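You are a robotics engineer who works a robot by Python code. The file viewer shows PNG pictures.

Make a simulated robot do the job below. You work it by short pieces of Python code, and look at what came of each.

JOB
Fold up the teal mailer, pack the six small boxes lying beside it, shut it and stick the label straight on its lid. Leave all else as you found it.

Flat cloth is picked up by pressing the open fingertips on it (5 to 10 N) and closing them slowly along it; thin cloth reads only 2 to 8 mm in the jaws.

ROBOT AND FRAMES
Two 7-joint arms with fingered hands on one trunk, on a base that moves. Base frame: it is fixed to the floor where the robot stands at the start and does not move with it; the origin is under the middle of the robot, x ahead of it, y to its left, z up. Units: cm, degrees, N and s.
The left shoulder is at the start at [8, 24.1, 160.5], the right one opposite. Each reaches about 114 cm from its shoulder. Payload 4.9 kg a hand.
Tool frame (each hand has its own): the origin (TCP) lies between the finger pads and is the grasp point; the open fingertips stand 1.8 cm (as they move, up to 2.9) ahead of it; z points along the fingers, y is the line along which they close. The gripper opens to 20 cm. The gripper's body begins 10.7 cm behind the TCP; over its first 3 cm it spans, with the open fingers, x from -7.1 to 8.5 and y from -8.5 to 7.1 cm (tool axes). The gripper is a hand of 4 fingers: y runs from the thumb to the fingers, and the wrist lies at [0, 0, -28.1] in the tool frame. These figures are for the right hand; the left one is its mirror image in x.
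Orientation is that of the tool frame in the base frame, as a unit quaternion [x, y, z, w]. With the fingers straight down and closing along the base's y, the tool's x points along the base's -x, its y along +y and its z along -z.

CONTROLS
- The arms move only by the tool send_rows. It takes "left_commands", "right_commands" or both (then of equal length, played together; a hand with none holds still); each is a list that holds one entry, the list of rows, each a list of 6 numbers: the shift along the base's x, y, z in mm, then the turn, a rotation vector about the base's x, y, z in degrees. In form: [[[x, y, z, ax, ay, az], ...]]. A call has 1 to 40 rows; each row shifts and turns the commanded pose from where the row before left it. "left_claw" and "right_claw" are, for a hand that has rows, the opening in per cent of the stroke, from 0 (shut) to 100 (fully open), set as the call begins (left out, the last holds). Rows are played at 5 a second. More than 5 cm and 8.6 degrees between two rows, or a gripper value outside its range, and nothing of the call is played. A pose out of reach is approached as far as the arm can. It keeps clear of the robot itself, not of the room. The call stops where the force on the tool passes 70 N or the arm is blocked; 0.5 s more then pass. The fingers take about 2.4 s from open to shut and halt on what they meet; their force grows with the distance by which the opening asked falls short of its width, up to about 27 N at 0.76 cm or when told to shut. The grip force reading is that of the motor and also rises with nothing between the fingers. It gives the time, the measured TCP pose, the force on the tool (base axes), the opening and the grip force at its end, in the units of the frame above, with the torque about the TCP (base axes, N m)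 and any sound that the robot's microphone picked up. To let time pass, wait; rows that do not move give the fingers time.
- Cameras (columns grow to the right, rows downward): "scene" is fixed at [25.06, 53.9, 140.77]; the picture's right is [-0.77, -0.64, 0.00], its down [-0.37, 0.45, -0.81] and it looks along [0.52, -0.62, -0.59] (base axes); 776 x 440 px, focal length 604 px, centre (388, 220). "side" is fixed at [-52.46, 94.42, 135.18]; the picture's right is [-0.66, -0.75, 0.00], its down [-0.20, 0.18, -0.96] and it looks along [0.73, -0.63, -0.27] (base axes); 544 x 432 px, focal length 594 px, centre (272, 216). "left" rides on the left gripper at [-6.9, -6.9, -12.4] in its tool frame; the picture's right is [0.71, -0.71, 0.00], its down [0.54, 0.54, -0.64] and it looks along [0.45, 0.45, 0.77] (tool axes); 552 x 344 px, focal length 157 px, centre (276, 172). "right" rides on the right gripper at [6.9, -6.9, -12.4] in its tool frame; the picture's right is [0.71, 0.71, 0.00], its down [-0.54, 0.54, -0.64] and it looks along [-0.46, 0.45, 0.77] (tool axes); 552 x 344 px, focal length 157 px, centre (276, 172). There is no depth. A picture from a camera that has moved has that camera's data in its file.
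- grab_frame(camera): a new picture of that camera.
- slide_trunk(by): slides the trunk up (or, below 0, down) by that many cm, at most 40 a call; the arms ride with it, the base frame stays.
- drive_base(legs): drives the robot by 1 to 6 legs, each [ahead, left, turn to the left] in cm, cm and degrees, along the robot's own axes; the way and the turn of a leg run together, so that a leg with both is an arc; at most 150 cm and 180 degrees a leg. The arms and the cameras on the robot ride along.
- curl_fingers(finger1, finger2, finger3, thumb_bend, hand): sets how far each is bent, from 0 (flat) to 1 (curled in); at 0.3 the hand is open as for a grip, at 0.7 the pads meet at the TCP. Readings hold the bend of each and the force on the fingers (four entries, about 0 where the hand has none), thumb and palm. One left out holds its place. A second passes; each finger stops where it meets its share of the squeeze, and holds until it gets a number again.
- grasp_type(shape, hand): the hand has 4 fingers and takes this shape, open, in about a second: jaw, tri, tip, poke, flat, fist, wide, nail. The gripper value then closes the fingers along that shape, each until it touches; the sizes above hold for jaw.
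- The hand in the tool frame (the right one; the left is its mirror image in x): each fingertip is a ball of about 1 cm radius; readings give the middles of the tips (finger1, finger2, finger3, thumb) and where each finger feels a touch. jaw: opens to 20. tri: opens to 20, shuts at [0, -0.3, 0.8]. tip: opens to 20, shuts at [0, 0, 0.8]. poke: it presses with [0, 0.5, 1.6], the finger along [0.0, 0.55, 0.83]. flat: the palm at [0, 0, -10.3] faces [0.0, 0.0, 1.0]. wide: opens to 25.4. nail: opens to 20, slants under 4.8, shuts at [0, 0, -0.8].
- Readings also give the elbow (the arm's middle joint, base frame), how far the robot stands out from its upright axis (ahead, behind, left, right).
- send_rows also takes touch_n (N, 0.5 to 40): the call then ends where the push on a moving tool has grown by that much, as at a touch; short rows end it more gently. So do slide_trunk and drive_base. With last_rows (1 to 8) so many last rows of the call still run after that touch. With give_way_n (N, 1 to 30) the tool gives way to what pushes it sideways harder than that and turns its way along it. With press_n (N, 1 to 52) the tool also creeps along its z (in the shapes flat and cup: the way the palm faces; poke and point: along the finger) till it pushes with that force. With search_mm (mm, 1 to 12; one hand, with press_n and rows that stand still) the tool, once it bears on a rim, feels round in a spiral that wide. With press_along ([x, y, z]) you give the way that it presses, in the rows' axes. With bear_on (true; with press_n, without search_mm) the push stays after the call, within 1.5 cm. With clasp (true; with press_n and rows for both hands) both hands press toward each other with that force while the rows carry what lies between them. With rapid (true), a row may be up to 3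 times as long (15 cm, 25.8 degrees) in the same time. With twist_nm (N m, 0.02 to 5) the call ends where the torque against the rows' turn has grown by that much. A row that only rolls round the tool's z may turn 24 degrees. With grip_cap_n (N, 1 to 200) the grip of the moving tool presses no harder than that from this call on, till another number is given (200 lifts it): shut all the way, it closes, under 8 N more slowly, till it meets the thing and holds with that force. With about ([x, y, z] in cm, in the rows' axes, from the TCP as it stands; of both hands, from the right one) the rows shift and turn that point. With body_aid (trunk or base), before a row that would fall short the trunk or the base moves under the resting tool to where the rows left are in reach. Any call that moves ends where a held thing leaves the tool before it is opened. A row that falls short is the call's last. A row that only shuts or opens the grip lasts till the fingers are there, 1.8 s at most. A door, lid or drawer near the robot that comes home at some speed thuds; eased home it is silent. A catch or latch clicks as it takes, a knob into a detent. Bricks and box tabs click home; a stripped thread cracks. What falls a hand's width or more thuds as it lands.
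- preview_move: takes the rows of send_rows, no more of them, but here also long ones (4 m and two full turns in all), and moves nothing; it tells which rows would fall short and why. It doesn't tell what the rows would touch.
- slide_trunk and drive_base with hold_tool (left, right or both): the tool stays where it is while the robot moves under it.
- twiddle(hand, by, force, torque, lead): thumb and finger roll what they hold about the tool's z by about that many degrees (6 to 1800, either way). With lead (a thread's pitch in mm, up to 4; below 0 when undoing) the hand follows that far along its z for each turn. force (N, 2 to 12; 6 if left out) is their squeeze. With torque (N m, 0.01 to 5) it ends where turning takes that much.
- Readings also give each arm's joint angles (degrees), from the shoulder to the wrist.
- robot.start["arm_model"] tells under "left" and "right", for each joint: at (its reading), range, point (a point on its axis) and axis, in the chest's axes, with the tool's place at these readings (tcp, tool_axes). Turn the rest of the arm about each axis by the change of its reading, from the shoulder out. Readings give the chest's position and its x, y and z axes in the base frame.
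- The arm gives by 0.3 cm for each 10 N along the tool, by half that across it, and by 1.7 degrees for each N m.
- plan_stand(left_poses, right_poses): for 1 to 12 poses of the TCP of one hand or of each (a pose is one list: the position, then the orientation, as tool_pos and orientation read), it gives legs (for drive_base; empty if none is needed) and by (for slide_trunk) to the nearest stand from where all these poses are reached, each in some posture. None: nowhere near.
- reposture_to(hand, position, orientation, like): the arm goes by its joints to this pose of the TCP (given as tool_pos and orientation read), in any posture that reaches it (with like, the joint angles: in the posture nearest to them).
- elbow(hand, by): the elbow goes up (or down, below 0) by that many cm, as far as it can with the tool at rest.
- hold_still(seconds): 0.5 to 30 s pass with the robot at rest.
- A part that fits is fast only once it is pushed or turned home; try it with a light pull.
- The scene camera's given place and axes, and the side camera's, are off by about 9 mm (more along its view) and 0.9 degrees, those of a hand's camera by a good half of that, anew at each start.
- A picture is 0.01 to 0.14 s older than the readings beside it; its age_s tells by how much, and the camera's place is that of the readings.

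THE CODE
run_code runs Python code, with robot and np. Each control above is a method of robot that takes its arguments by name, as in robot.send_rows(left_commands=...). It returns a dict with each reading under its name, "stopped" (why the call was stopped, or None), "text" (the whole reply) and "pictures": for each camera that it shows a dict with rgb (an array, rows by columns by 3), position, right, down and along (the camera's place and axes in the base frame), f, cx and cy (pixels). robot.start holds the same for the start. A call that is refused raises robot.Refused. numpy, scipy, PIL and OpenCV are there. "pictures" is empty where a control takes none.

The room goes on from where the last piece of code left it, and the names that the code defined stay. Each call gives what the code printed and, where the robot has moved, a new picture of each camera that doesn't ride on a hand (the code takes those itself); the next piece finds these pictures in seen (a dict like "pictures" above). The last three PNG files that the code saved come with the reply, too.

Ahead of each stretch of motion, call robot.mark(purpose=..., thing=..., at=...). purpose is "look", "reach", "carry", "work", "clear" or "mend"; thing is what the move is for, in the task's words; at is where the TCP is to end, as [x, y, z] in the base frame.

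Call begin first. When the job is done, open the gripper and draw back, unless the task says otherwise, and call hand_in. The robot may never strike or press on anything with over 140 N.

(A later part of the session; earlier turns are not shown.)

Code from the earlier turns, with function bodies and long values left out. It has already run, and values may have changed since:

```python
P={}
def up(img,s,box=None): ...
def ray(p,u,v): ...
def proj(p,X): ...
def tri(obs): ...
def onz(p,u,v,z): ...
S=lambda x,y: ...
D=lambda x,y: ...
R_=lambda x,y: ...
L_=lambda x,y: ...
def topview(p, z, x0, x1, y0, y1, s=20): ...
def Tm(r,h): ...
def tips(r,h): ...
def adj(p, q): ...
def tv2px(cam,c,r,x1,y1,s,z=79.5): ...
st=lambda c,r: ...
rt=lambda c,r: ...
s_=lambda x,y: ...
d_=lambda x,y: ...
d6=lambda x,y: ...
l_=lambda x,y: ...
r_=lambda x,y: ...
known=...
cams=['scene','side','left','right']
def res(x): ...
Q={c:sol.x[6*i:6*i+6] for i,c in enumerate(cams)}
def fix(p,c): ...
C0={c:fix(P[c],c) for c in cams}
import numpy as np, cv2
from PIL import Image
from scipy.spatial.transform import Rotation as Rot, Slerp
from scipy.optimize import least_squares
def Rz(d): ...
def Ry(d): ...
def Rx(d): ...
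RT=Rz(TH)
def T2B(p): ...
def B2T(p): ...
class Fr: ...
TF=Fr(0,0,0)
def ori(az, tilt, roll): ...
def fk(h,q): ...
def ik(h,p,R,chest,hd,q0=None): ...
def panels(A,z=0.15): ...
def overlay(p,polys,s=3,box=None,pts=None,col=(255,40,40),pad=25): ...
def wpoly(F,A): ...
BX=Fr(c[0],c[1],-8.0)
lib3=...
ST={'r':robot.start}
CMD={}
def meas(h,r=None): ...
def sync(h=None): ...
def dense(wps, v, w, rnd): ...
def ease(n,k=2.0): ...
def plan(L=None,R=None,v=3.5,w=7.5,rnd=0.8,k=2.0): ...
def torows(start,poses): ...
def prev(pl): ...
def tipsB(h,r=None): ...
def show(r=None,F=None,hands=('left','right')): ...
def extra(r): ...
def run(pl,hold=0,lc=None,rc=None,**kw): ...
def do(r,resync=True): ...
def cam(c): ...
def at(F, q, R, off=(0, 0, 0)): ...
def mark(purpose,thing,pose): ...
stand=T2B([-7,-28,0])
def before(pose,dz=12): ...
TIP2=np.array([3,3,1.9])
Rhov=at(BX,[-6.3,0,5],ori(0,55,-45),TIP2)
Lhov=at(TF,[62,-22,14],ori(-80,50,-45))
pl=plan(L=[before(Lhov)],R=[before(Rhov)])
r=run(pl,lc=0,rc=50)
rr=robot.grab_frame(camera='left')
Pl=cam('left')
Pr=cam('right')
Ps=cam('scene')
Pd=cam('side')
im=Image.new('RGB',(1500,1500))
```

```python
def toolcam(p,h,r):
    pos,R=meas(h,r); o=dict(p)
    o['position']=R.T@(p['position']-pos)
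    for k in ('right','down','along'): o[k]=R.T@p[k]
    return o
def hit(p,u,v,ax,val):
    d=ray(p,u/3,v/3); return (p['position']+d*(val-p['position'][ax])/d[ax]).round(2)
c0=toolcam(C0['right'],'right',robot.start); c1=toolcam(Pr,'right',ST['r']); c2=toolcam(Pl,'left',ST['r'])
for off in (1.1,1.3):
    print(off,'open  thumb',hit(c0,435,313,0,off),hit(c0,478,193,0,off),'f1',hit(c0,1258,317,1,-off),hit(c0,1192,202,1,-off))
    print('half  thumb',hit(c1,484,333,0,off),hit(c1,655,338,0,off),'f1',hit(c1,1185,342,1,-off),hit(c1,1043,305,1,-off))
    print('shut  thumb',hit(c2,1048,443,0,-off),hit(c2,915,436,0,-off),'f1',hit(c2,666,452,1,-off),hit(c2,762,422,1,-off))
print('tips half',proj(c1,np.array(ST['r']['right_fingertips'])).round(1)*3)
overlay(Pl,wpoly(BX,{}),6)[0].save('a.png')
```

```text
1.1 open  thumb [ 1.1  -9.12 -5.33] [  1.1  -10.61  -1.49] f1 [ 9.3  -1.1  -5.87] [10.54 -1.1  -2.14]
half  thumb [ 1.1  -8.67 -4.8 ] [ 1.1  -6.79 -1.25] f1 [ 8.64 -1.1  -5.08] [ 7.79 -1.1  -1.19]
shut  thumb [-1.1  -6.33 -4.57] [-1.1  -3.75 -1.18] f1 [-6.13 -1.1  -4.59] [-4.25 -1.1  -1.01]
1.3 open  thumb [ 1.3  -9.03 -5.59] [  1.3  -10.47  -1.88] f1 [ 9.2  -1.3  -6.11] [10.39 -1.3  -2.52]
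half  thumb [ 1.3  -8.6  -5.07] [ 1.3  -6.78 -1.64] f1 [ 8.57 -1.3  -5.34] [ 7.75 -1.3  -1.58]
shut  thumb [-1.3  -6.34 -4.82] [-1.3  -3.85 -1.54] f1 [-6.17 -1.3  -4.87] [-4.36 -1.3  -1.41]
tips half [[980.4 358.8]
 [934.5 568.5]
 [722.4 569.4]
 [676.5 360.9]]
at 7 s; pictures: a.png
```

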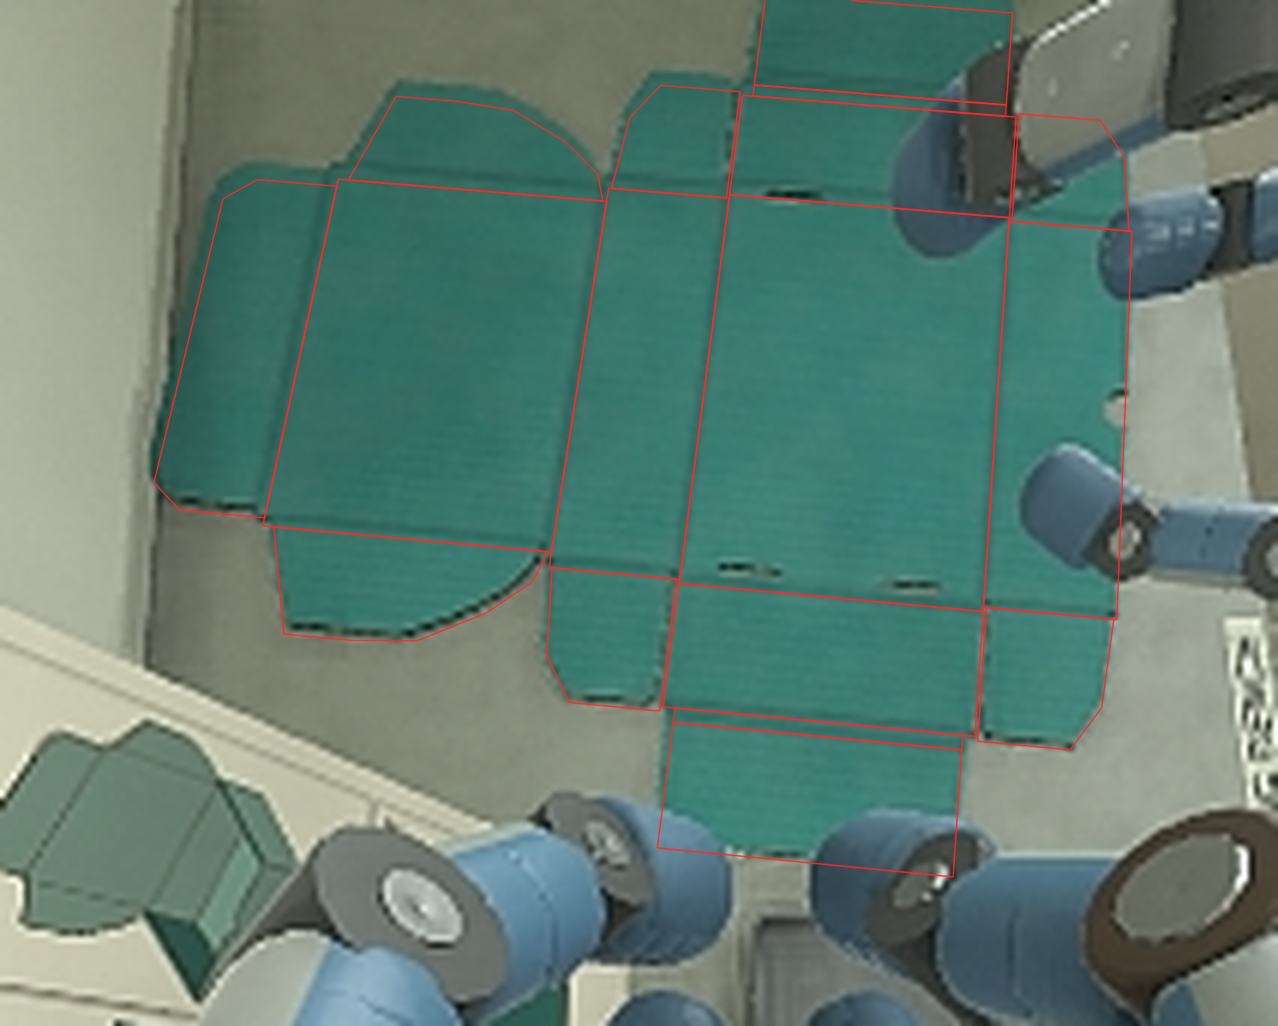

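```python
mark('reach','teal mailer',Rhov)
r=do(robot.drive_base(legs=[[-4.0,-28.6,12.1]])); show(); print(r['robot x, y, heading'],B2T(r['robot x, y, heading'][:2]+[0]).round(1),r['stands out'])
Pl2=cam('left');Pr2=cam('right');Ps2=cam('scene');Pd2=cam('side');r2=ST['r']
overlay(Pl2,wpoly(BX,{}),4)[0].save('a.png');overlay(Pr2,wpoly(BX,{}),3)[0].save('b.png')
```

```text
t 9.0 stopped None | chest [-0.45, -28.99, 160.48] []
  left tcp [ 62.34 -21.85  26.02] err [0. 0. 0.] 0.0 F [-0.4 -0.6  0.7] M [ 0.06  0.02 -0.02] w 0.01 ff [0.0, 0.1, 0.0, 0.1, 0.0, 0.0]
     tips [[63.2, -22.8, 25.9], [63.1, -22.0, 24.8], [61.8, -22.2, 24.9], [61.9, -23.1, 26.0]] q [-8, 16, 14, 88, 46, -96, 57] elbowT [17. -5. 39.]
  right tcp [ 57.74 -44.71  21.69] err [0. 0. 0.] 0.0 F [ 0.1 -0.5 -0.9] M [ 0.01 -0.01  0.01] w 9.96 ff [0.0, 0.0, 0.0, 0.0, 0.1, 0.0]
     tips [[55.4, -48.7, 17.7], [56.6, -40.2, 17.8], [61.3, -40.9, 24.7], [60.2, -49.3, 24.8]] q [-6, -14, -9, 111, -28, -47, -104] elbowT [ -6. -52.  36.]
[-0.85, -28.74, 12.3] [ -6.8 -27.9 -79.8] [74.7, 30.0, 33.1, 33.2]
at 9 s; pictures: scene, side, a.png, b.png
```

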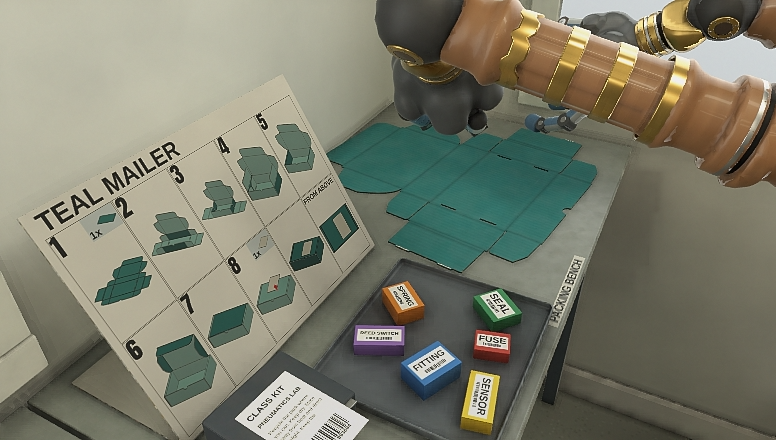

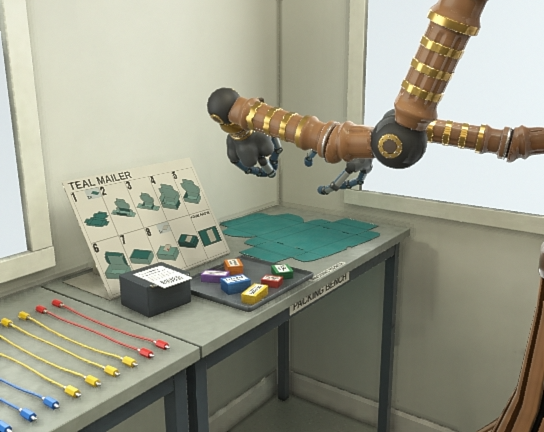

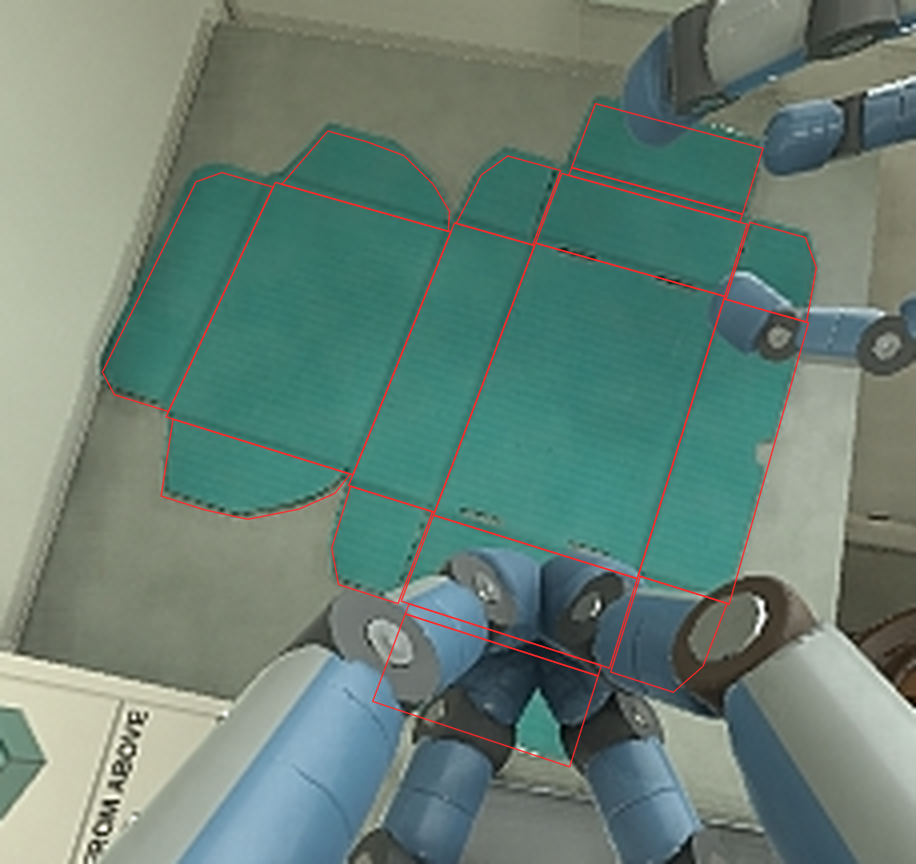

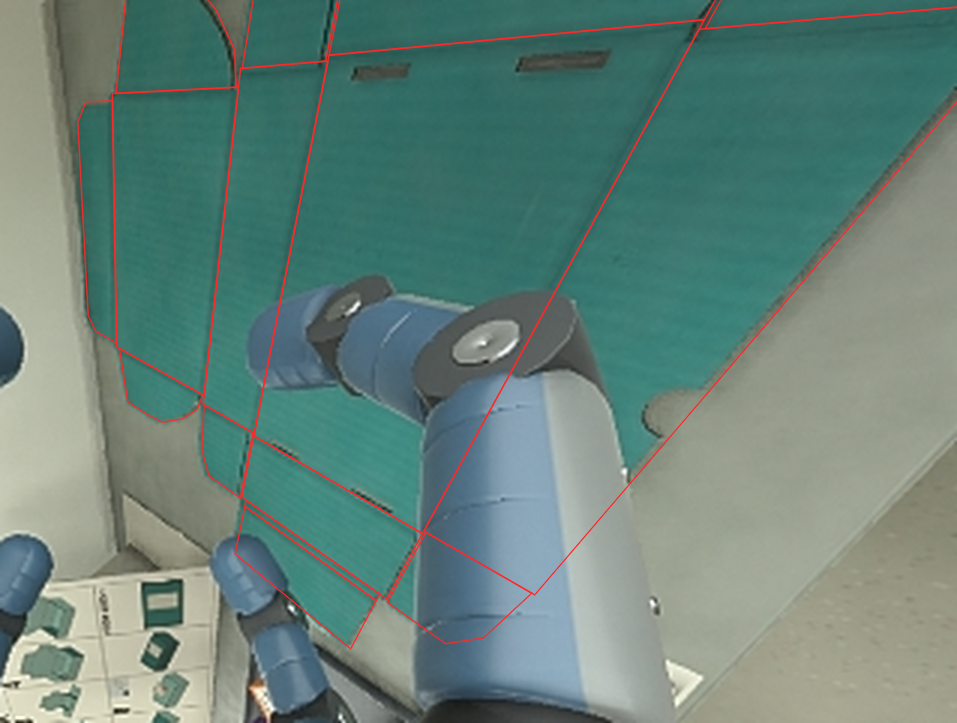

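```python
from scipy.ndimage import map_coordinates, gaussian_filter1d
def unfix(p,c):
    q=Q[c]; C2=np.stack([p['right'],p['down'],p['along']],1); C=C2@Rot.from_rotvec(np.radians(q[3:])).as_matrix().T
    o=dict(p); o['position']=p['position']-C@q[:3]; o['right'],o['down'],o['along']=C.T; return o
views=[('scene',unfix(Ps2,'scene')),('side',unfix(Pd2,'side')),('right',P['right']),('left',unfix(Pl,'left')),('right',unfix(Pr,'right')),('left',unfix(Pl2,'left')),('right',unfix(Pr2,'right'))]
def teal(rgb):
    r,g,b=[rgb[...,i].astype(float) for i in range(3)]
    return np.clip((g-r)/(g+r+1),-0.1,1)*(b<g*1.08)
def flat_segs(d):
    du,dv,hw,ve,vl,ll,lt,hs,li,ui,el,wl=d
    S=[]
    for t in (1,-1):
        S+=[('c',[t*du,-10],[t*du,10]),('c',[-6.5,t*dv],[6.5,t*dv]),('c',[du+.5,t*ve],[du+hw-.7,t*ve]),('c',[-du-.5,t*ve],[-du-hw+.7,t*ve]),
            ('c',[du+hw+1,t*vl],[du+hw+ll-1,t*vl]),('c',[-6,t*(dv+hs)],[6,t*(dv+hs)]),
            ('e',[-du-hw,t*2.5],[-du-hw,t*10.5]),('e',[-1.8,t*(dv+hs+li)],[1.8,t*(dv+hs+li)]),
            ('e',[ui,t*(dv+hs+1.2)],[ui,t*(dv+hs+li-.7)]),('e',[-ui,t*(dv+hs+1.2)],[-ui,t*(dv+hs+li-.7)]),
            ('e',[du+.8,t*(ve+el)],[du+3.8,t*(ve+el)]),('e',[-du-.8,t*(ve+el)],[-du-3.8,t*(ve+el)]),
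            ('e',[du+hw+8,t*(vl+wl)],[du+hw+11.5,t*(vl+wl)])]
    S+=[('c',[du+hw,-9.5],[du+hw,9.5]),('c',[du+hw+ll,-9.5],[du+hw+ll,9.5]),('e',[du+hw+ll+lt,-8],[du+hw+ll+lt,3])]
    return S
def samples(d):
    out=[]
    for k,a,b in flat_segs(d):
        a=np.array(a,float);b=np.array(b,float)
        n=2 if np.linalg.norm(b-a)<4.9 else 5
        for s in (np.arange(n)+.5)/n: out.append((k,np.r_[a+(b-a)*s,0],np.r_[(b-a)/np.linalg.norm(b-a),0]))
    return out
def findedge(p,X,tg,kind,W=3.5,T=None,hl=0.7):
    if (X-p['position'])@p['along']<3: return None
    u=proj(p,X); t=proj(p,X+tg*hl)-u; L=np.linalg.norm(t); t/=L; n=np.array([-t[1],t[0]])
    ss=np.arange(-W-2,W+2.01,0.25); ts=np.linspace(-L,L,9)
    G=u+ss[:,None,None]*n+ts[None,:,None]*t-0.5
    Hh,Ww=p['rgb'].shape[:2]
    if G[...,0].min()<0 or G[...,1].min()<0 or G[...,0].max()>Ww-1 or G[...,1].max()>Hh-1: return None
    T=teal(p['rgb']) if T is None else T
    tp=map_coordinates(T,[G[...,1],G[...,0]],order=1)
    if kind=='c':
        if tp.min()<0.2: return None
        g=map_coordinates(p['rgb'][...,1].astype(float),[G[...,1],G[...,0]],order=3).mean(1)
        r=gaussian_filter1d(g,3.5,order=2,mode='nearest'); i=8+np.argmax(r[8:-8])
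        if r[i]<0.02 or i in (8,len(ss)-9): return None
        return u+n*ss[i],n
    m=tp.mean(1); a,b=m[:5].mean(),m[-5:].mean()
    if max(a,b)<0.25 or min(a,b)>0.1 or min(a,b)<0.002: return None
    if a<b: m=m[::-1]; ss=ss[::-1]
    th=(a+b)/2; i=np.argmax(m<th); s=np.interp(th,[m[i],m[i-1]],[ss[i],ss[i-1]])
    return u+n*s,n
d0=np.array([7.42,11.52,6.45,11.3,10.45,14.45,5.9,6.93,6.67,6.85,7.0,5.7])
x=np.r_[np.concatenate([Q[c] for c in cams]),BX.a,BX.b,BX.h,0.15,d0]
Ts=[teal(p['rgb']) for _,p in views]
def world(x):
    F=Fr(*x[24:27]); S=samples(x[28:]); return F,[(k,F.p(X+[0,0,x[27]]),F.R@t) for k,X,t in S]
for it in range(3):
    F,S=world(x); obs=[]
    for vi,(c,p) in enumerate(views):
        pc=adj(p,x[6*cams.index(c):][:6])
        for si,(k,X,t) in enumerate(S):
            o=findedge(pc,X,t,k,W=[4,2.5,2][it],T=Ts[vi])
            if o: obs.append((vi,si,k)+o)
    def res2(x):
        F,S=world(x); Xs=np.array([s[1] for s in S]); out=[]
        for i,c in enumerate(cams):
            k=1 if i<2 else 0.55
            out+=list(x[6*i:6*i+6]/(0.6*k))
        UV=[proj(adj(p,x[6*cams.index(c):][:6]),Xs) for c,p in views]
        out+=[(UV[vi][si]-u)@n/(0.45 if k=='c' else 0.8) for vi,si,k,u,n in obs]
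        C={c:adj(P[c],x[6*i:6*i+6]) for i,c in enumerate(cams)}
        for X,(c,u,v) in known: out+=list((proj(C[c],X)-[u,v])/(1.0 if c in cams[:2] else 1.5))
        return np.array(out)
    s=least_squares(res2,x,loss='soft_l1'); x=s.x
    print(len(obs),np.median(np.abs(s.fun[24:24+len(obs)])))
print(x[:24].reshape(4,6).round(2)); print(x[24:28].round(2)); print(dict(zip('du,dv,hw,ve,vl,ll,lt,hs,li,ui,el,wl'.split(','),x[28:].round(2))))
print(np.sqrt(np.diag(np.linalg.inv(s.jac.T@s.jac)))[24:].round(2))
for vi in range(len(views)):
    e=np.array([s.fun[24+i] for i,o in enumerate(obs) if o[0]==vi]); print(vi,len(e),np.median(np.abs(e)).round(2))
print(s.fun[24+len(obs):].round(1))
```

```text
491 0.30516216203548346
512 0.30422731733141306
515 0.2899199772987333
[[-0.51  0.99  1.36  0.78 -0.06  0.47]
 [ 0.29 -0.42  0.4   0.27  0.25  0.55]
 [-0.16 -0.23 -0.03 -0.52  0.15  0.14]
 [ 0.09  0.42  0.13  0.02  0.28  0.2 ]]
[ 62.62 -45.48  -8.17   0.28]
{'du': np.float64(7.38), 'dv': np.float64(11.4), 'hw': np.float64(6.46), 've': np.float64(11.15), 'vl': np.float64(10.38), 'll': np.float64(14.43), 'lt': np.float64(5.86), 'hs': np.float64(6.67), 'li': np.float64(6.8), 'ui': np.float64(6.93), 'el': np.float64(7.03), 'wl': np.float64(5.56)}
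[0.06 0.06 0.08 0.07 0.02 0.07 0.03 0.02 0.02 0.06 0.08 0.07 0.   0.05
 0.05 0.09]
0 93 0.28
1 86 0.3
2 80 0.41
3 82 0.34
4 44 0.14
5 70 0.16
6 60 0.37
[ 1.1  0.5  0.8 -0.2 -0.7  0.3 -1.1  1.6  0.6 -0.1 -0.2  0.1 -0.5 -0.7
  0.8 -0.5  0.8 -0.1 -0.4  0.1  0.3 -0.3 -1.2  0.1 -1.6 -0.7 -0.4 -0.4]
at 9 s; pictures: none, as the robot has not moved
```

```python
Q={c:x[6*i:6*i+6].copy() for i,c in enumerate(cams)}
ZT=79.98; TF=Fr(0,0,0); BX=Fr(*x[24:27]); XCAL=x.copy()
C0={c:fix(P[c],c) for c in cams}
V=[fix(p,c) for c,p in views]
def ftop(p,F,z,u0,u1,v0,v1,s=20,step=5,polys=None):
    us=np.arange(u1,u0,-1/s)-0.5/s; vs=np.arange(v1,v0,-1/s)-0.5/s
    Vv,U=np.meshgrid(vs,us); pts=F.p(np.stack([U,Vv,np.full_like(U,z)],-1))
    uv=proj(p,pts).astype(np.float32)-0.5
    img=cv2.remap(p['rgb'].astype(np.uint8),uv[...,0],uv[...,1],cv2.INTER_CUBIC)
    img[((pts-p['position'])@p['along'])<0]=0
    for a in np.arange(np.ceil(u0/step)*step,u1+.01,step):
        r=int(round((u1-a)*s)); cv2.putText(img,'%g'%a,(4,r+4),0,0.5,(255,255,0),1)
        for b in np.arange(np.ceil(v0/step)*step,v1+.01,step):
            cv2.drawMarker(img,(int(round((v1-b)*s)),r),(255,255,0),cv2.MARKER_CROSS,5,1)
    for b in np.arange(np.ceil(v0/step)*step,v1+.01,step): cv2.putText(img,'%g'%b,(int((v1-b)*s)-10,16),0,0.5,(255,255,0),1)
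    for pl_ in polys or []:
        q=np.array(pl_); q=np.c_[(v1-q[:,1])*s,(u1-q[:,0])*s]-0.5
        cv2.polylines(img,[np.round(q*16).astype(np.int32)],True,(255,40,40),1,cv2.LINE_AA,4)
    return Image.fromarray(img)
DU,DV,HW=7.38,11.40,6.46; VE=11.15; VL=10.38; LL=14.43; LT=5.86; HS=6.35; SP=0.68; LI=6.4; UI=6.93
ftop(V[0],BX,0.15,-24,37,-30,30,s=24,polys=list(panels({}).values())).save('a.png')
ftop(V[2],BX,0.15,-16,12,-28,-6,s=45,step=2).save('b.png')
ftop(V[0],TF,0,38,80,-78,20,s=18).save('c.png')
for nm,p,pts in (('right0',V[2],[(640/3,292/3),(800/3,388/3),(1000/3,518/3)]),('scene',V[0],[(380+935/4,800/4),(380+850/4,1000/4)])):
    print(nm,[B2T(onz(p,u,v,ZT)).round(2) for u,v in pts])
```

```text
right0 [array([ 41.91, -66.8 ,   0.  ]), array([ 41.97, -55.5 ,   0.  ]), array([ 42.84, -35.06,   0.  ])]
scene [array([ 42.76, -51.  ,   0.  ]), array([ 43.  , -34.65,   0.  ])]
at 9 s; pictures: a.png, b.png, c.png
```

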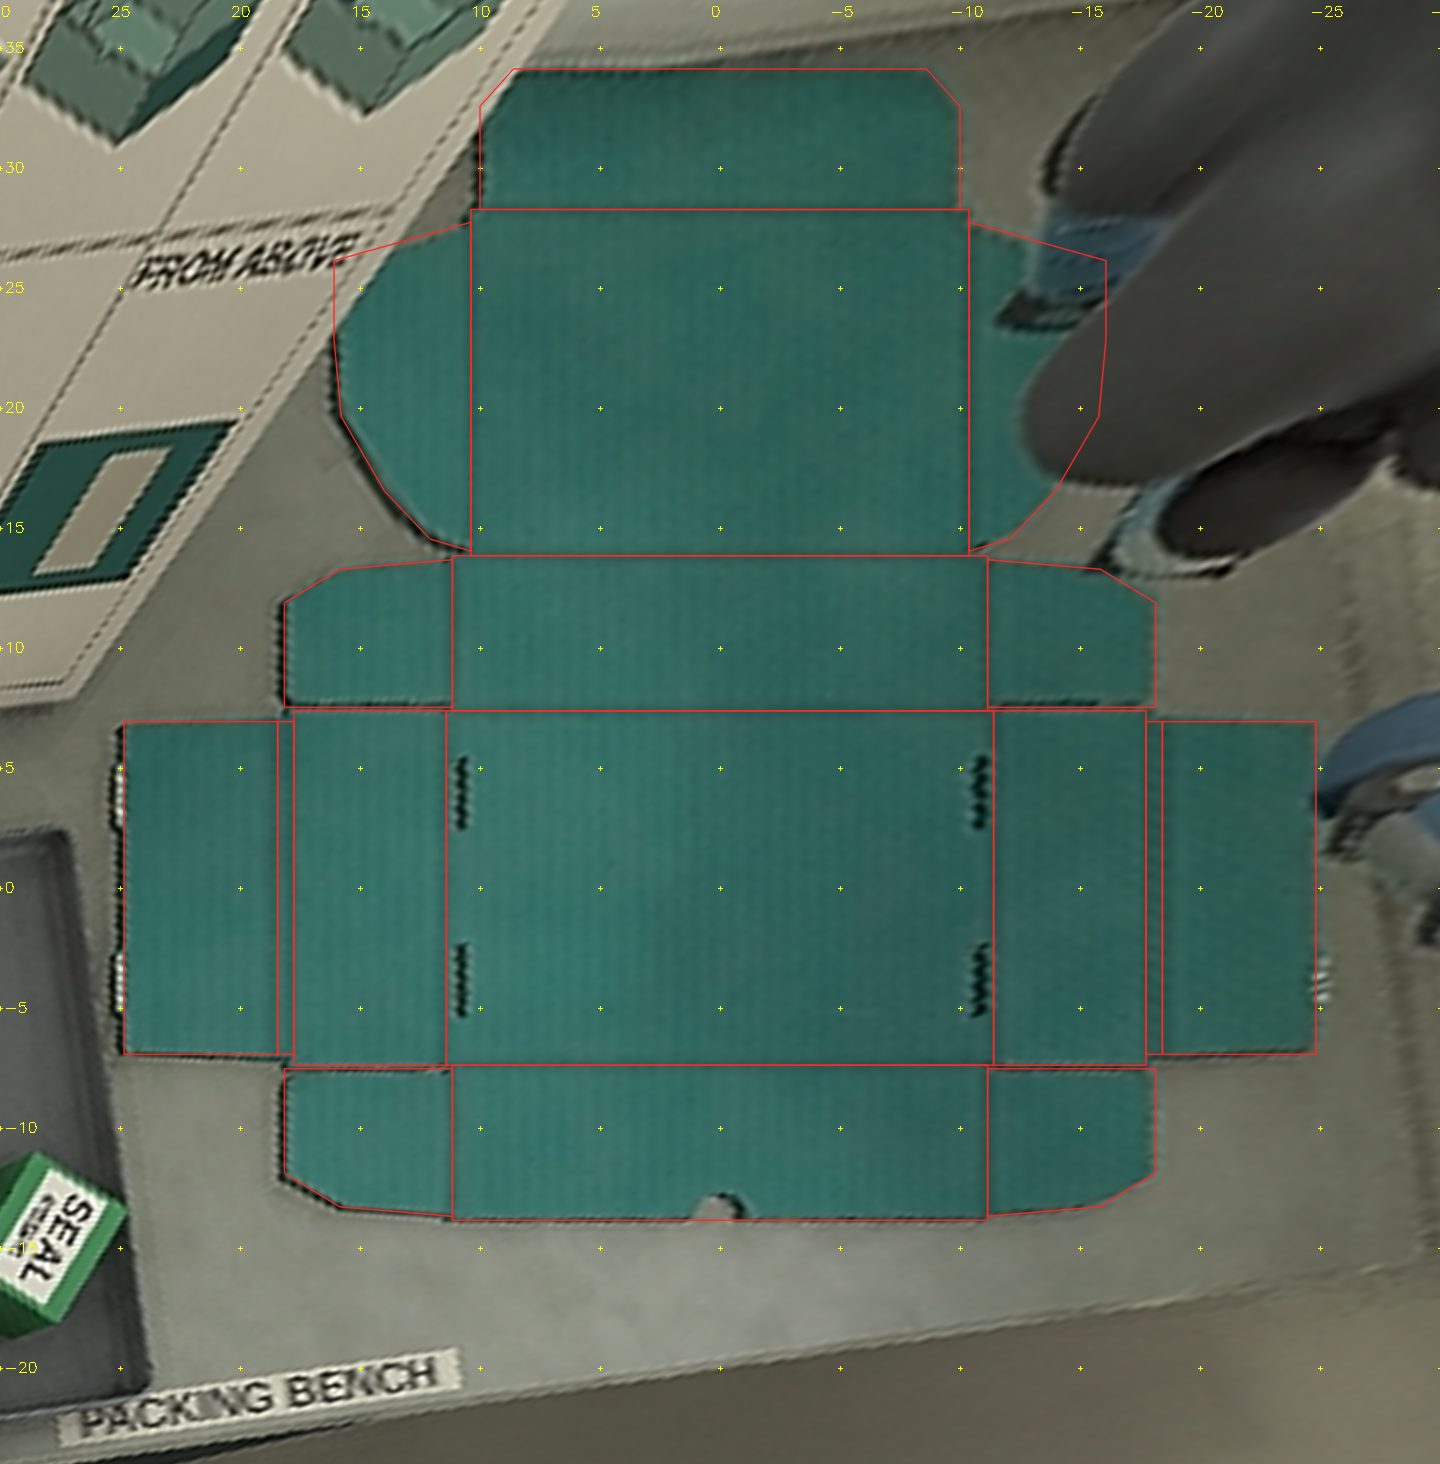

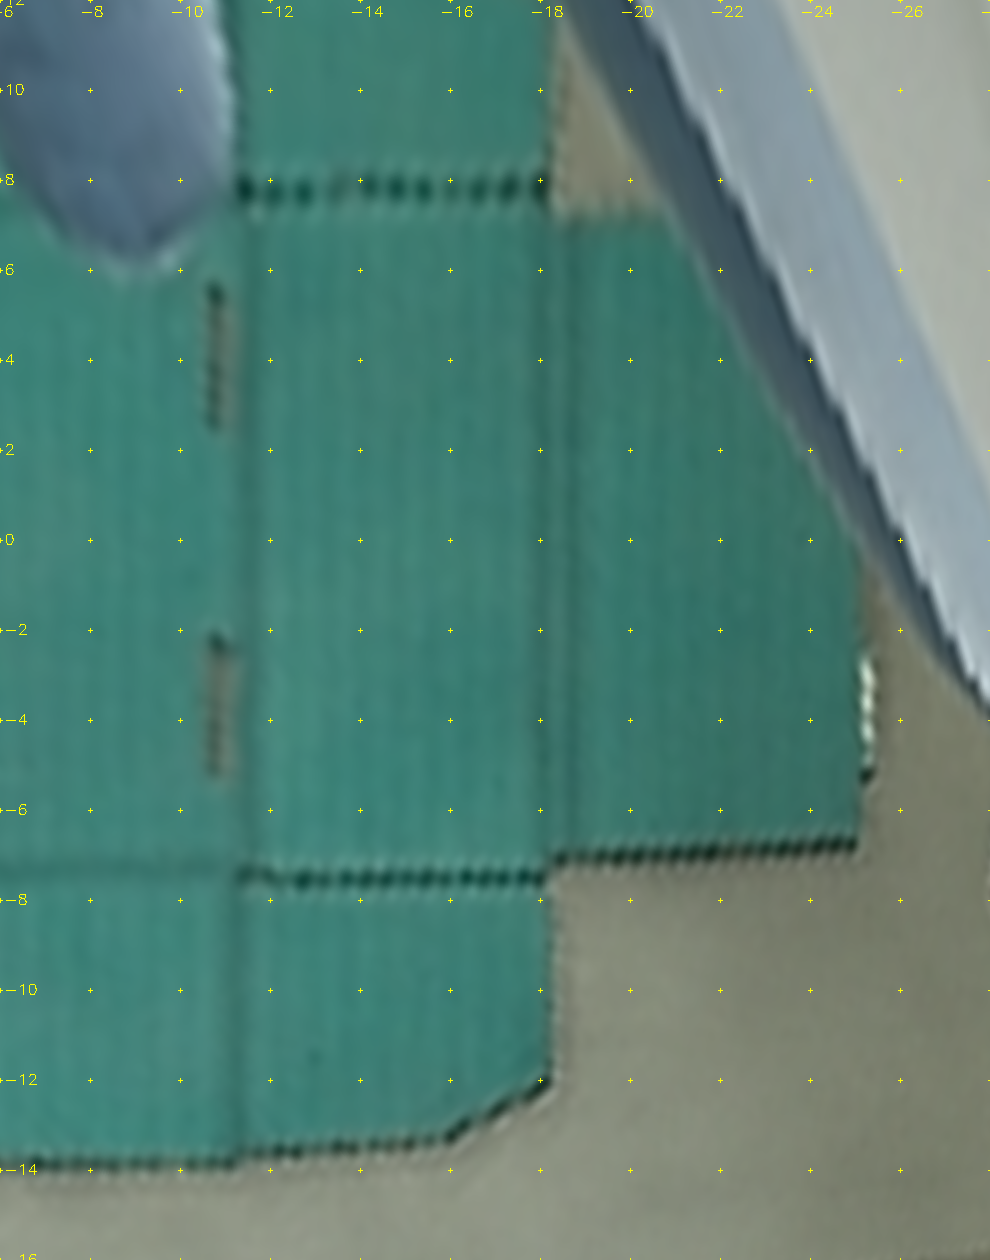

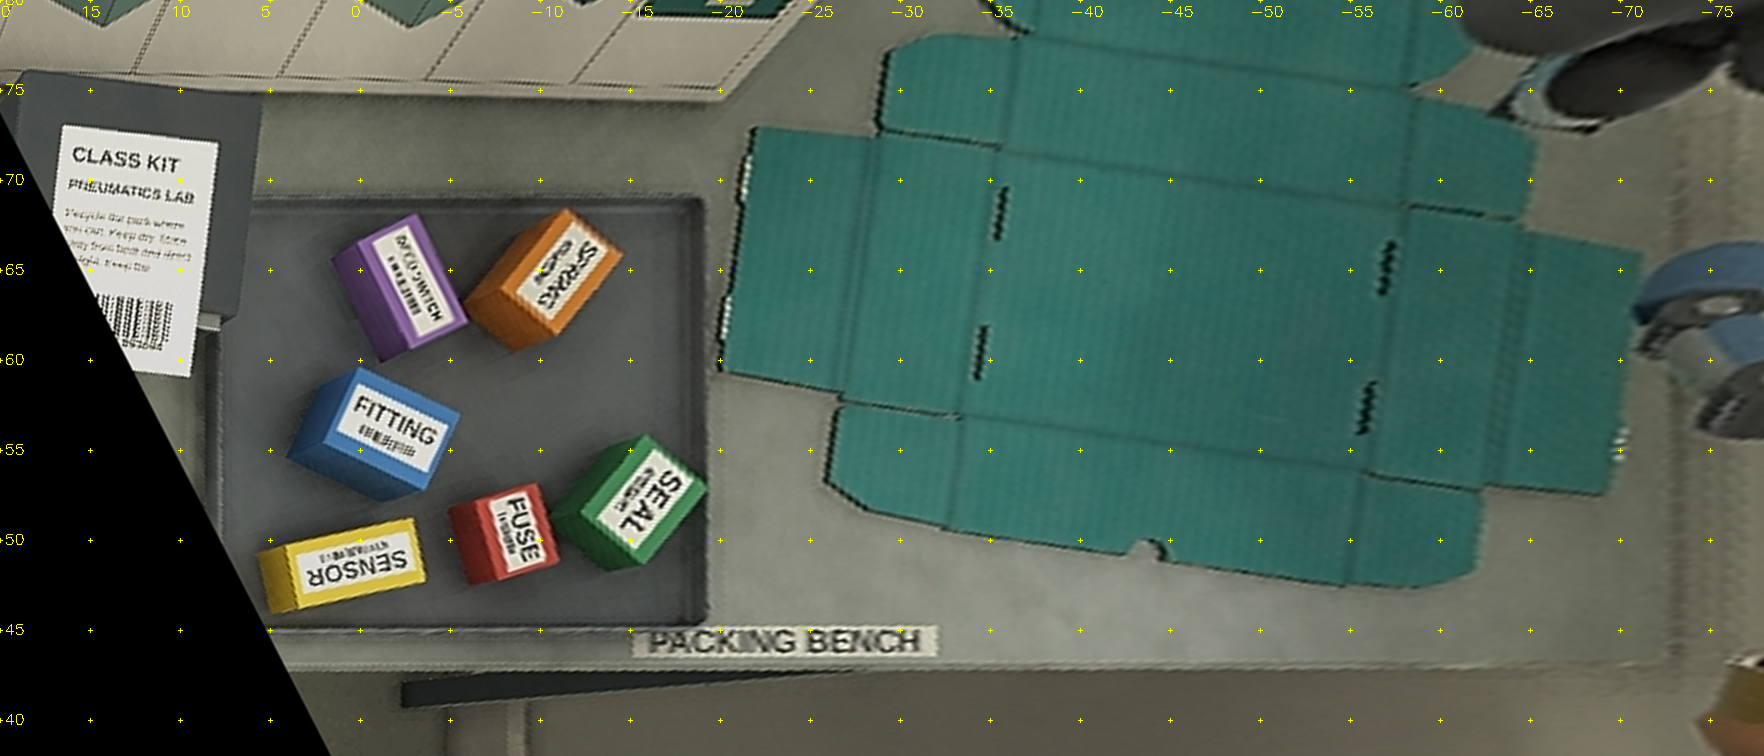

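```python
DV=11.45; HS=6.55; SP=0.65; LI=6.35; AE=43.2
TIP2=np.array([3,3,0.8])
goal=at(BX,[-6.2,0,1.15],ori(0,48,-45),TIP2)
mark('reach','teal mailer',goal)
r=do(robot.slide_trunk(by=-12)); show()
r=run(plan(R=[at(BX,[-6.2,0,2.2],ori(0,48,-45),TIP2)],v=1.5,w=3)); show(F=BX,hands=['right'])
r=run(plan(R=[at(BX,[-6.2,0,0.5],ori(0,48,-45),TIP2)],v=0.2,k=0),touch_n=3); show(F=BX,hands=['right'])
print(BX.inv(tipsB('right')).round(2))
```

```text
t 11.0 stopped None | chest [-0.54, -28.59, 148.77] []
  left tcp [ 62.3  -21.67  14.03] err [0. 0. 0.] 0.0 F [ 0.6 -0.2  0.3] M [-0.04 -0.    0.  ] w 0.01 ff [0.1, 0.1, 0.1, 0.1, 0.0, 0.1]
     tips [[63.2, -22.6, 13.9], [63.1, -21.8, 12.9], [61.8, -22.0, 12.9], [61.8, -22.9, 14.0]] q [-8, 16, 14, 88, 46, -95, 57] elbowT [17. -5. 27.]
  right tcp [ 57.92 -44.66   9.56] err [0. 0. 0.] 0.0 F [-0.1  0.9  0.7] M [ 0.01 -0.    0.01] w 9.96 ff [0.0, 0.1, 0.0, 0.0, 0.0, 0.0]
     tips [[55.6, -48.7, 5.6], [56.8, -40.2, 5.6], [61.5, -40.9, 12.6], [60.4, -49.3, 12.7]] q [-6, -14, -9, 111, -28, -47, -104] elbowT [ -5. -52.  25.]
  >> ["right joints allow a turn about the tool's z of: [360.0, -70.0]"]
t 12.3 stopped None | chest [-0.49, -28.57, 148.76] []
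  right tcp [-4.    0.28  5.8 ] err [-0.05  0.28 -0.09] 0.4 F [ 0.7 -0.2  0.3] M [-0.01  0.01 -0.02] w 9.96 ff [0.1, 0.1, 0.1, 0.1, 0.0, 0.1]
     tips [[-6.2, -4.0, 2.1], [-6.2, 4.6, 2.1], [-0.7, 4.6, 8.4], [-0.6, -3.9, 8.5]] q [-6, -10, -8, 107, -22, -52, -107] elbowT [ -3. -52.  24.]
  >> ['right_touch: [-, [0.47, 6.7, 1.29], -, -]', "right joints allow a turn about the tool's z of: [360.0, -70.0]", "stopped in row 7 (right hand): the force on the tool changed by as much as was asked; the commanded pose now lies on the row's line, as far along as the tool got"]
t 14.1 stopped stopped in row 7 (right hand): the force on the tool changed by as much as was asked; the commanded pose now lies on the row's line, as far along as the tool got | chest [-0.5, -28.57, 148.76] [('right_touch', [None, [0.47, 6.7, 1.29], None, None])]
  right tcp [-4.06  0.1   5.1 ] err [0. 0. 0.] 0.0 F [0.1 0.3 0.4] M [0.01 0.02 0.  ] w 9.96 ff [0.3, 0.3, 0.1, 0.0, 0.0, 0.1]
     tips [[-6.3, -4.1, 1.4], [-6.3, 4.2, 1.5], [-0.7, 4.4, 7.7], [-0.6, -4.1, 7.8]] q [-6, -10, -7, 106, -22, -51, -107] elbowT [ -3. -52.  24.]
[[-6.26 -4.07  1.4 ]
 [-6.26  4.25  1.51]
 [-0.72  4.37  7.75]
 [-0.61 -4.11  7.79]]
at 14 s; pictures: scene, side
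```

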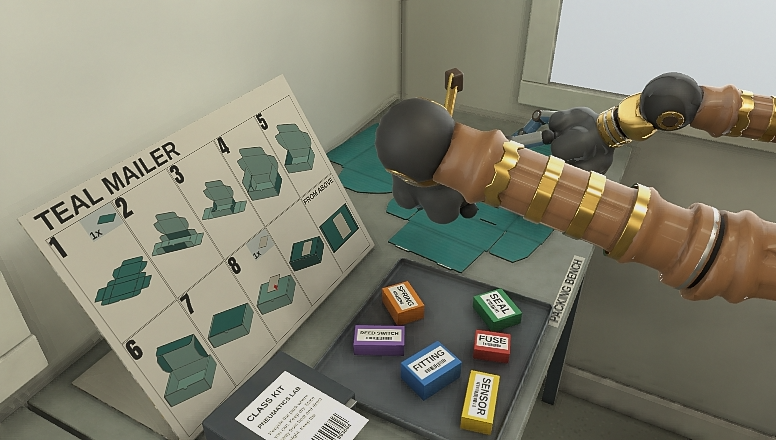

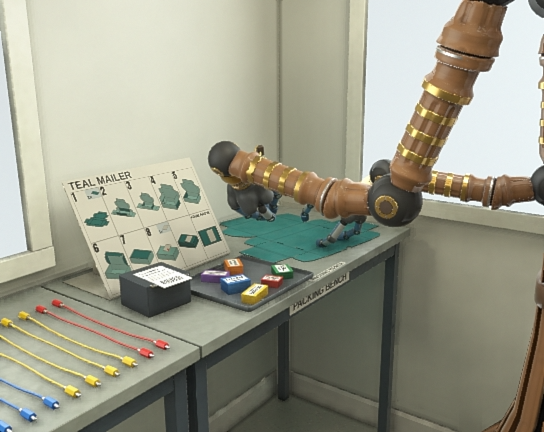

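```python
B1=Fr(50.6,-45.3,0)
goal=at(B1,[-6.2,0.1,1.42],ori(0,48,-45),TIP2)
mark('work','teal mailer',goal)
pl=plan(R=[goal],v=1.2,w=2)
pl['right']=[CMD['right']]*4+pl['right']
r=run(pl,press_n=8,press_along=[0,0,-1]); show(F=B1,hands=['right'])
Pl=cam('left');Pr=cam('right');Ps=cam('scene');Pd=cam('side')
overlay(Pl,wpoly(B1,{}),3)[0].save('a.png');overlay(Pr,wpoly(B1,{}),3,box=(0,0,552,344))[0].save('b.png');overlay(Pd,wpoly(B1,{}),6)[0].save('c.png')
```

```text
>> ['right_touch: [[5.98, 0.39, 1.89], [0.71, 6.19, 1.99], -, -]', "right joints allow a turn about the tool's z of: [50.0, -120.0]"]
t 17.8 stopped None | chest [-0.65, -28.51, 148.84] [('right_touch', [[5.98, 0.39, 1.89], [0.71, 6.19, 1.99], None, None])]
  right tcp [-3.8   0.06  5.08] err [ 0.15 -0.04 -0.03] 0.4 F [ 1.7 -0.5  5.9] M [-0.2   0.04  0.09] w 9.96 ff [5.5, 0.5, 0.0, 0.1, 0.0, 0.0]
     tips [[-6.0, -4.3, 1.4], [-6.1, 4.4, 1.1], [-0.4, 4.3, 7.7], [-0.4, -4.2, 7.8]] q [-10, -26, -3, 118, -16, -45, -116] elbowT [-15. -55.  27.]
at 18 s; pictures: scene, side, a.png, b.png, c.png
```

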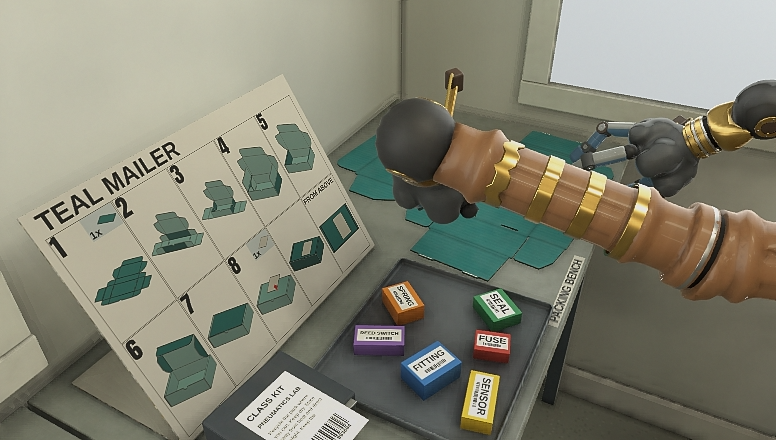

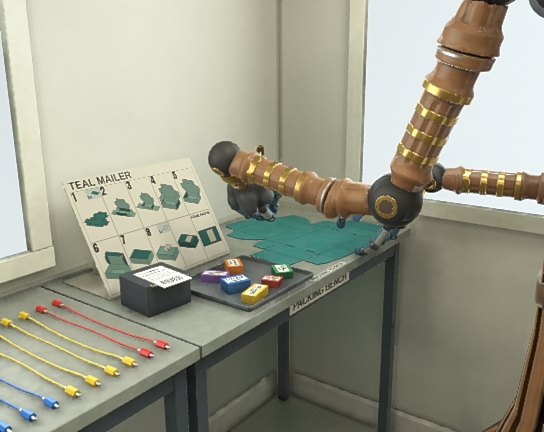

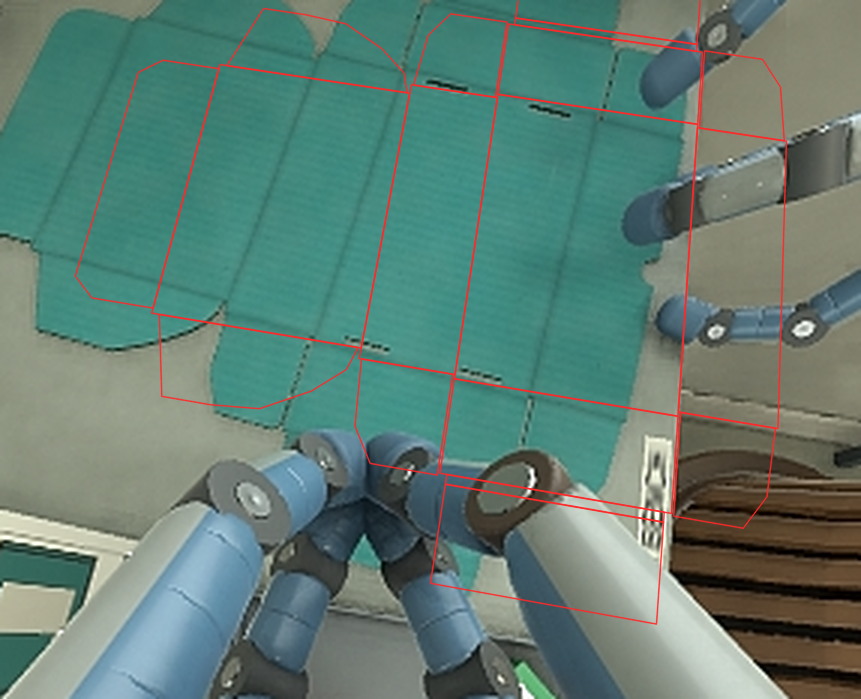

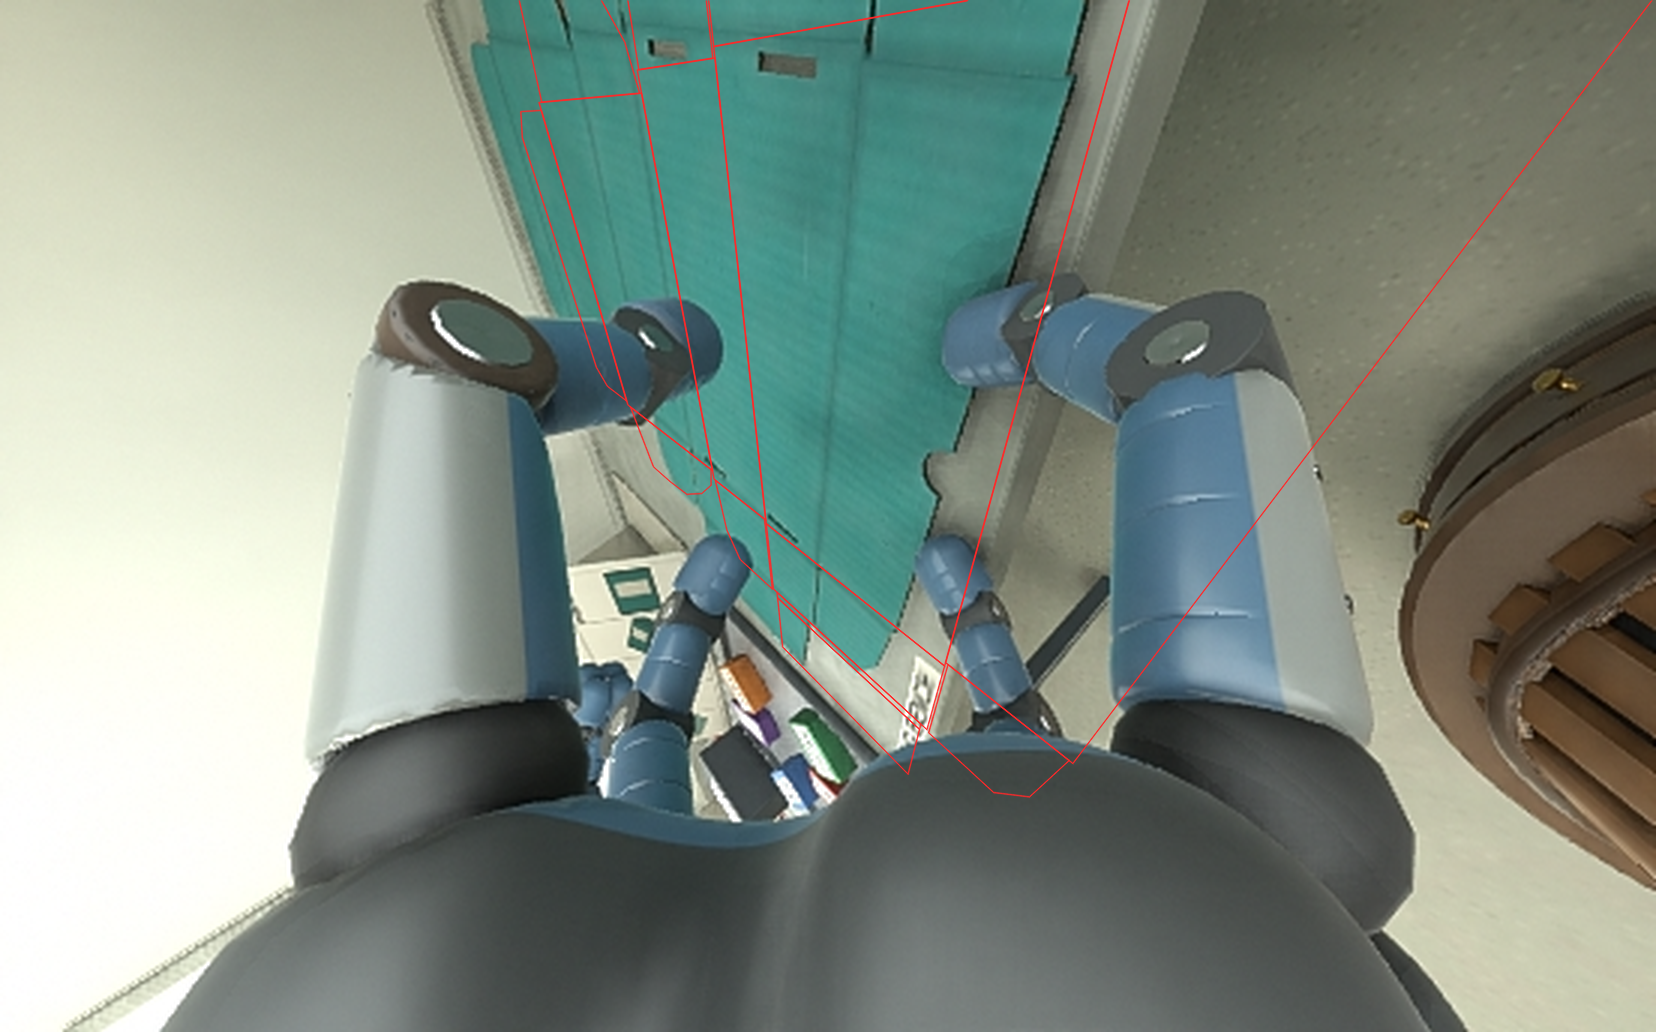

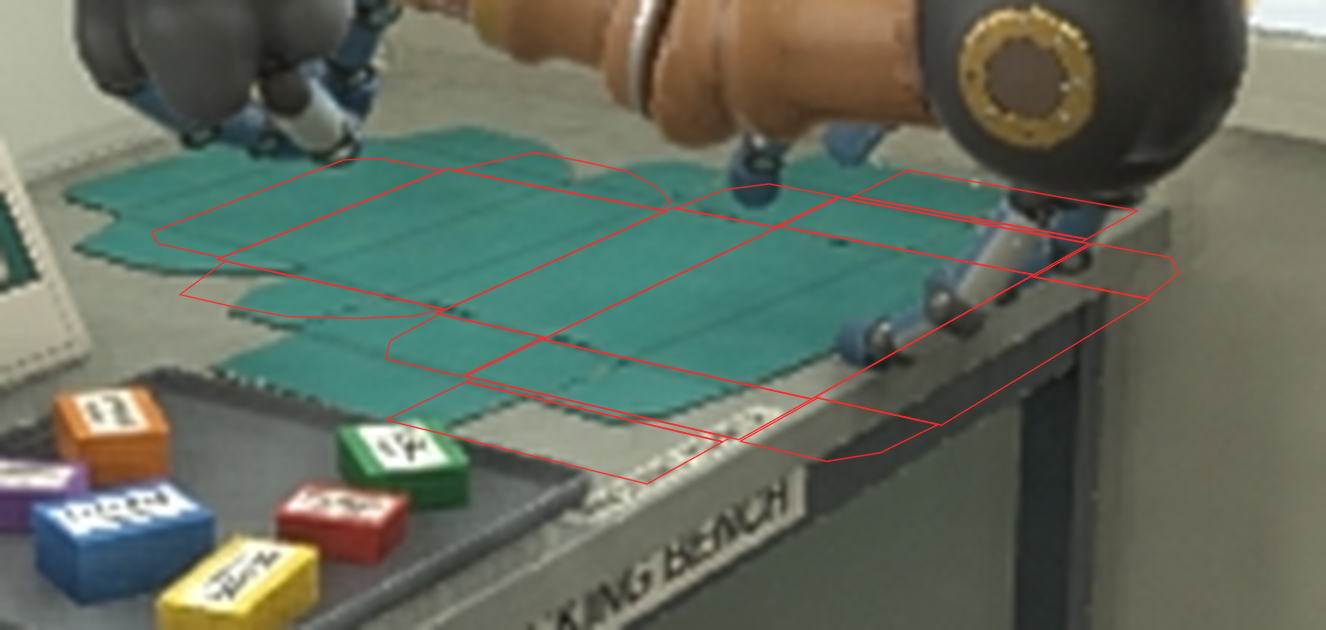

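```python
dcur=np.array([7.38,11.45,6.46,11.15,10.38,14.43,5.86,6.85,6.65,6.93,7.03,5.56])
def fitflat(pics,x0,Ws=(8,5,3,2),skip=None):
    x=np.array(x0,float); S=samples(dcur); Ts=[teal(p['rgb']) for p in pics]
    if skip: S=[s for s in S if not skip(s[1])]
    L=np.array([s[1] for s in S])+[0,0,0.15]
    for W in Ws:
        F=Fr(*x); obs=[]
        for vi,p in enumerate(pics):
            for si,(k,X,t) in enumerate(S):
                o=findedge(p,F.p(L[si]),F.R@t,k,W=W,T=Ts[vi])
                if o: obs.append((vi,si,k)+o)
        def f(x):
            Xs=Fr(*x).p(L); UV=[proj(p,Xs) for p in pics]
            return np.array([(UV[vi][si]-u)@n/0.6 for vi,si,k,u,n in obs])
        s=least_squares(f,x,loss='cauchy'); x=s.x
    print('fit',x.round(2),len(obs),np.median(np.abs(s.fun)).round(2))
    return Fr(*x)
BX=fitflat([Pl,Ps,Pd],[59.8,-45.5,-6])
BX=fitflat([Pl,Ps,Pd,Pr],[BX.a,BX.b,BX.h])
overlay(Pl,wpoly(BX,{}),3)[0].save('a.png');overlay(Ps,wpoly(BX,{}),4)[0].save('b.png')
def chest(): 
    r=ST['r']; return np.array(r['chest position']),r['robot x, y, heading'][2]
def armcheck(h,poses,step=4):
    q=ST['r'][h+'_joint angles']; c,hd=chest()
    for p,R in poses[::step]+poses[-1:]:
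        q,e,pts=ik(h,p,R,c,hd,q); print(h[0],B2T(p).round(0),q.round(0),round(e,2),'elbow',B2T(pts[3]).round(0),'wrist',B2T(pts[5]).round(0))
```

```text
fit [ 59.1  -45.45  -6.32] 183 0.41
fit [ 59.04 -45.66  -6.17] 247 0.79
at 18 s; pictures: a.png, b.png
```

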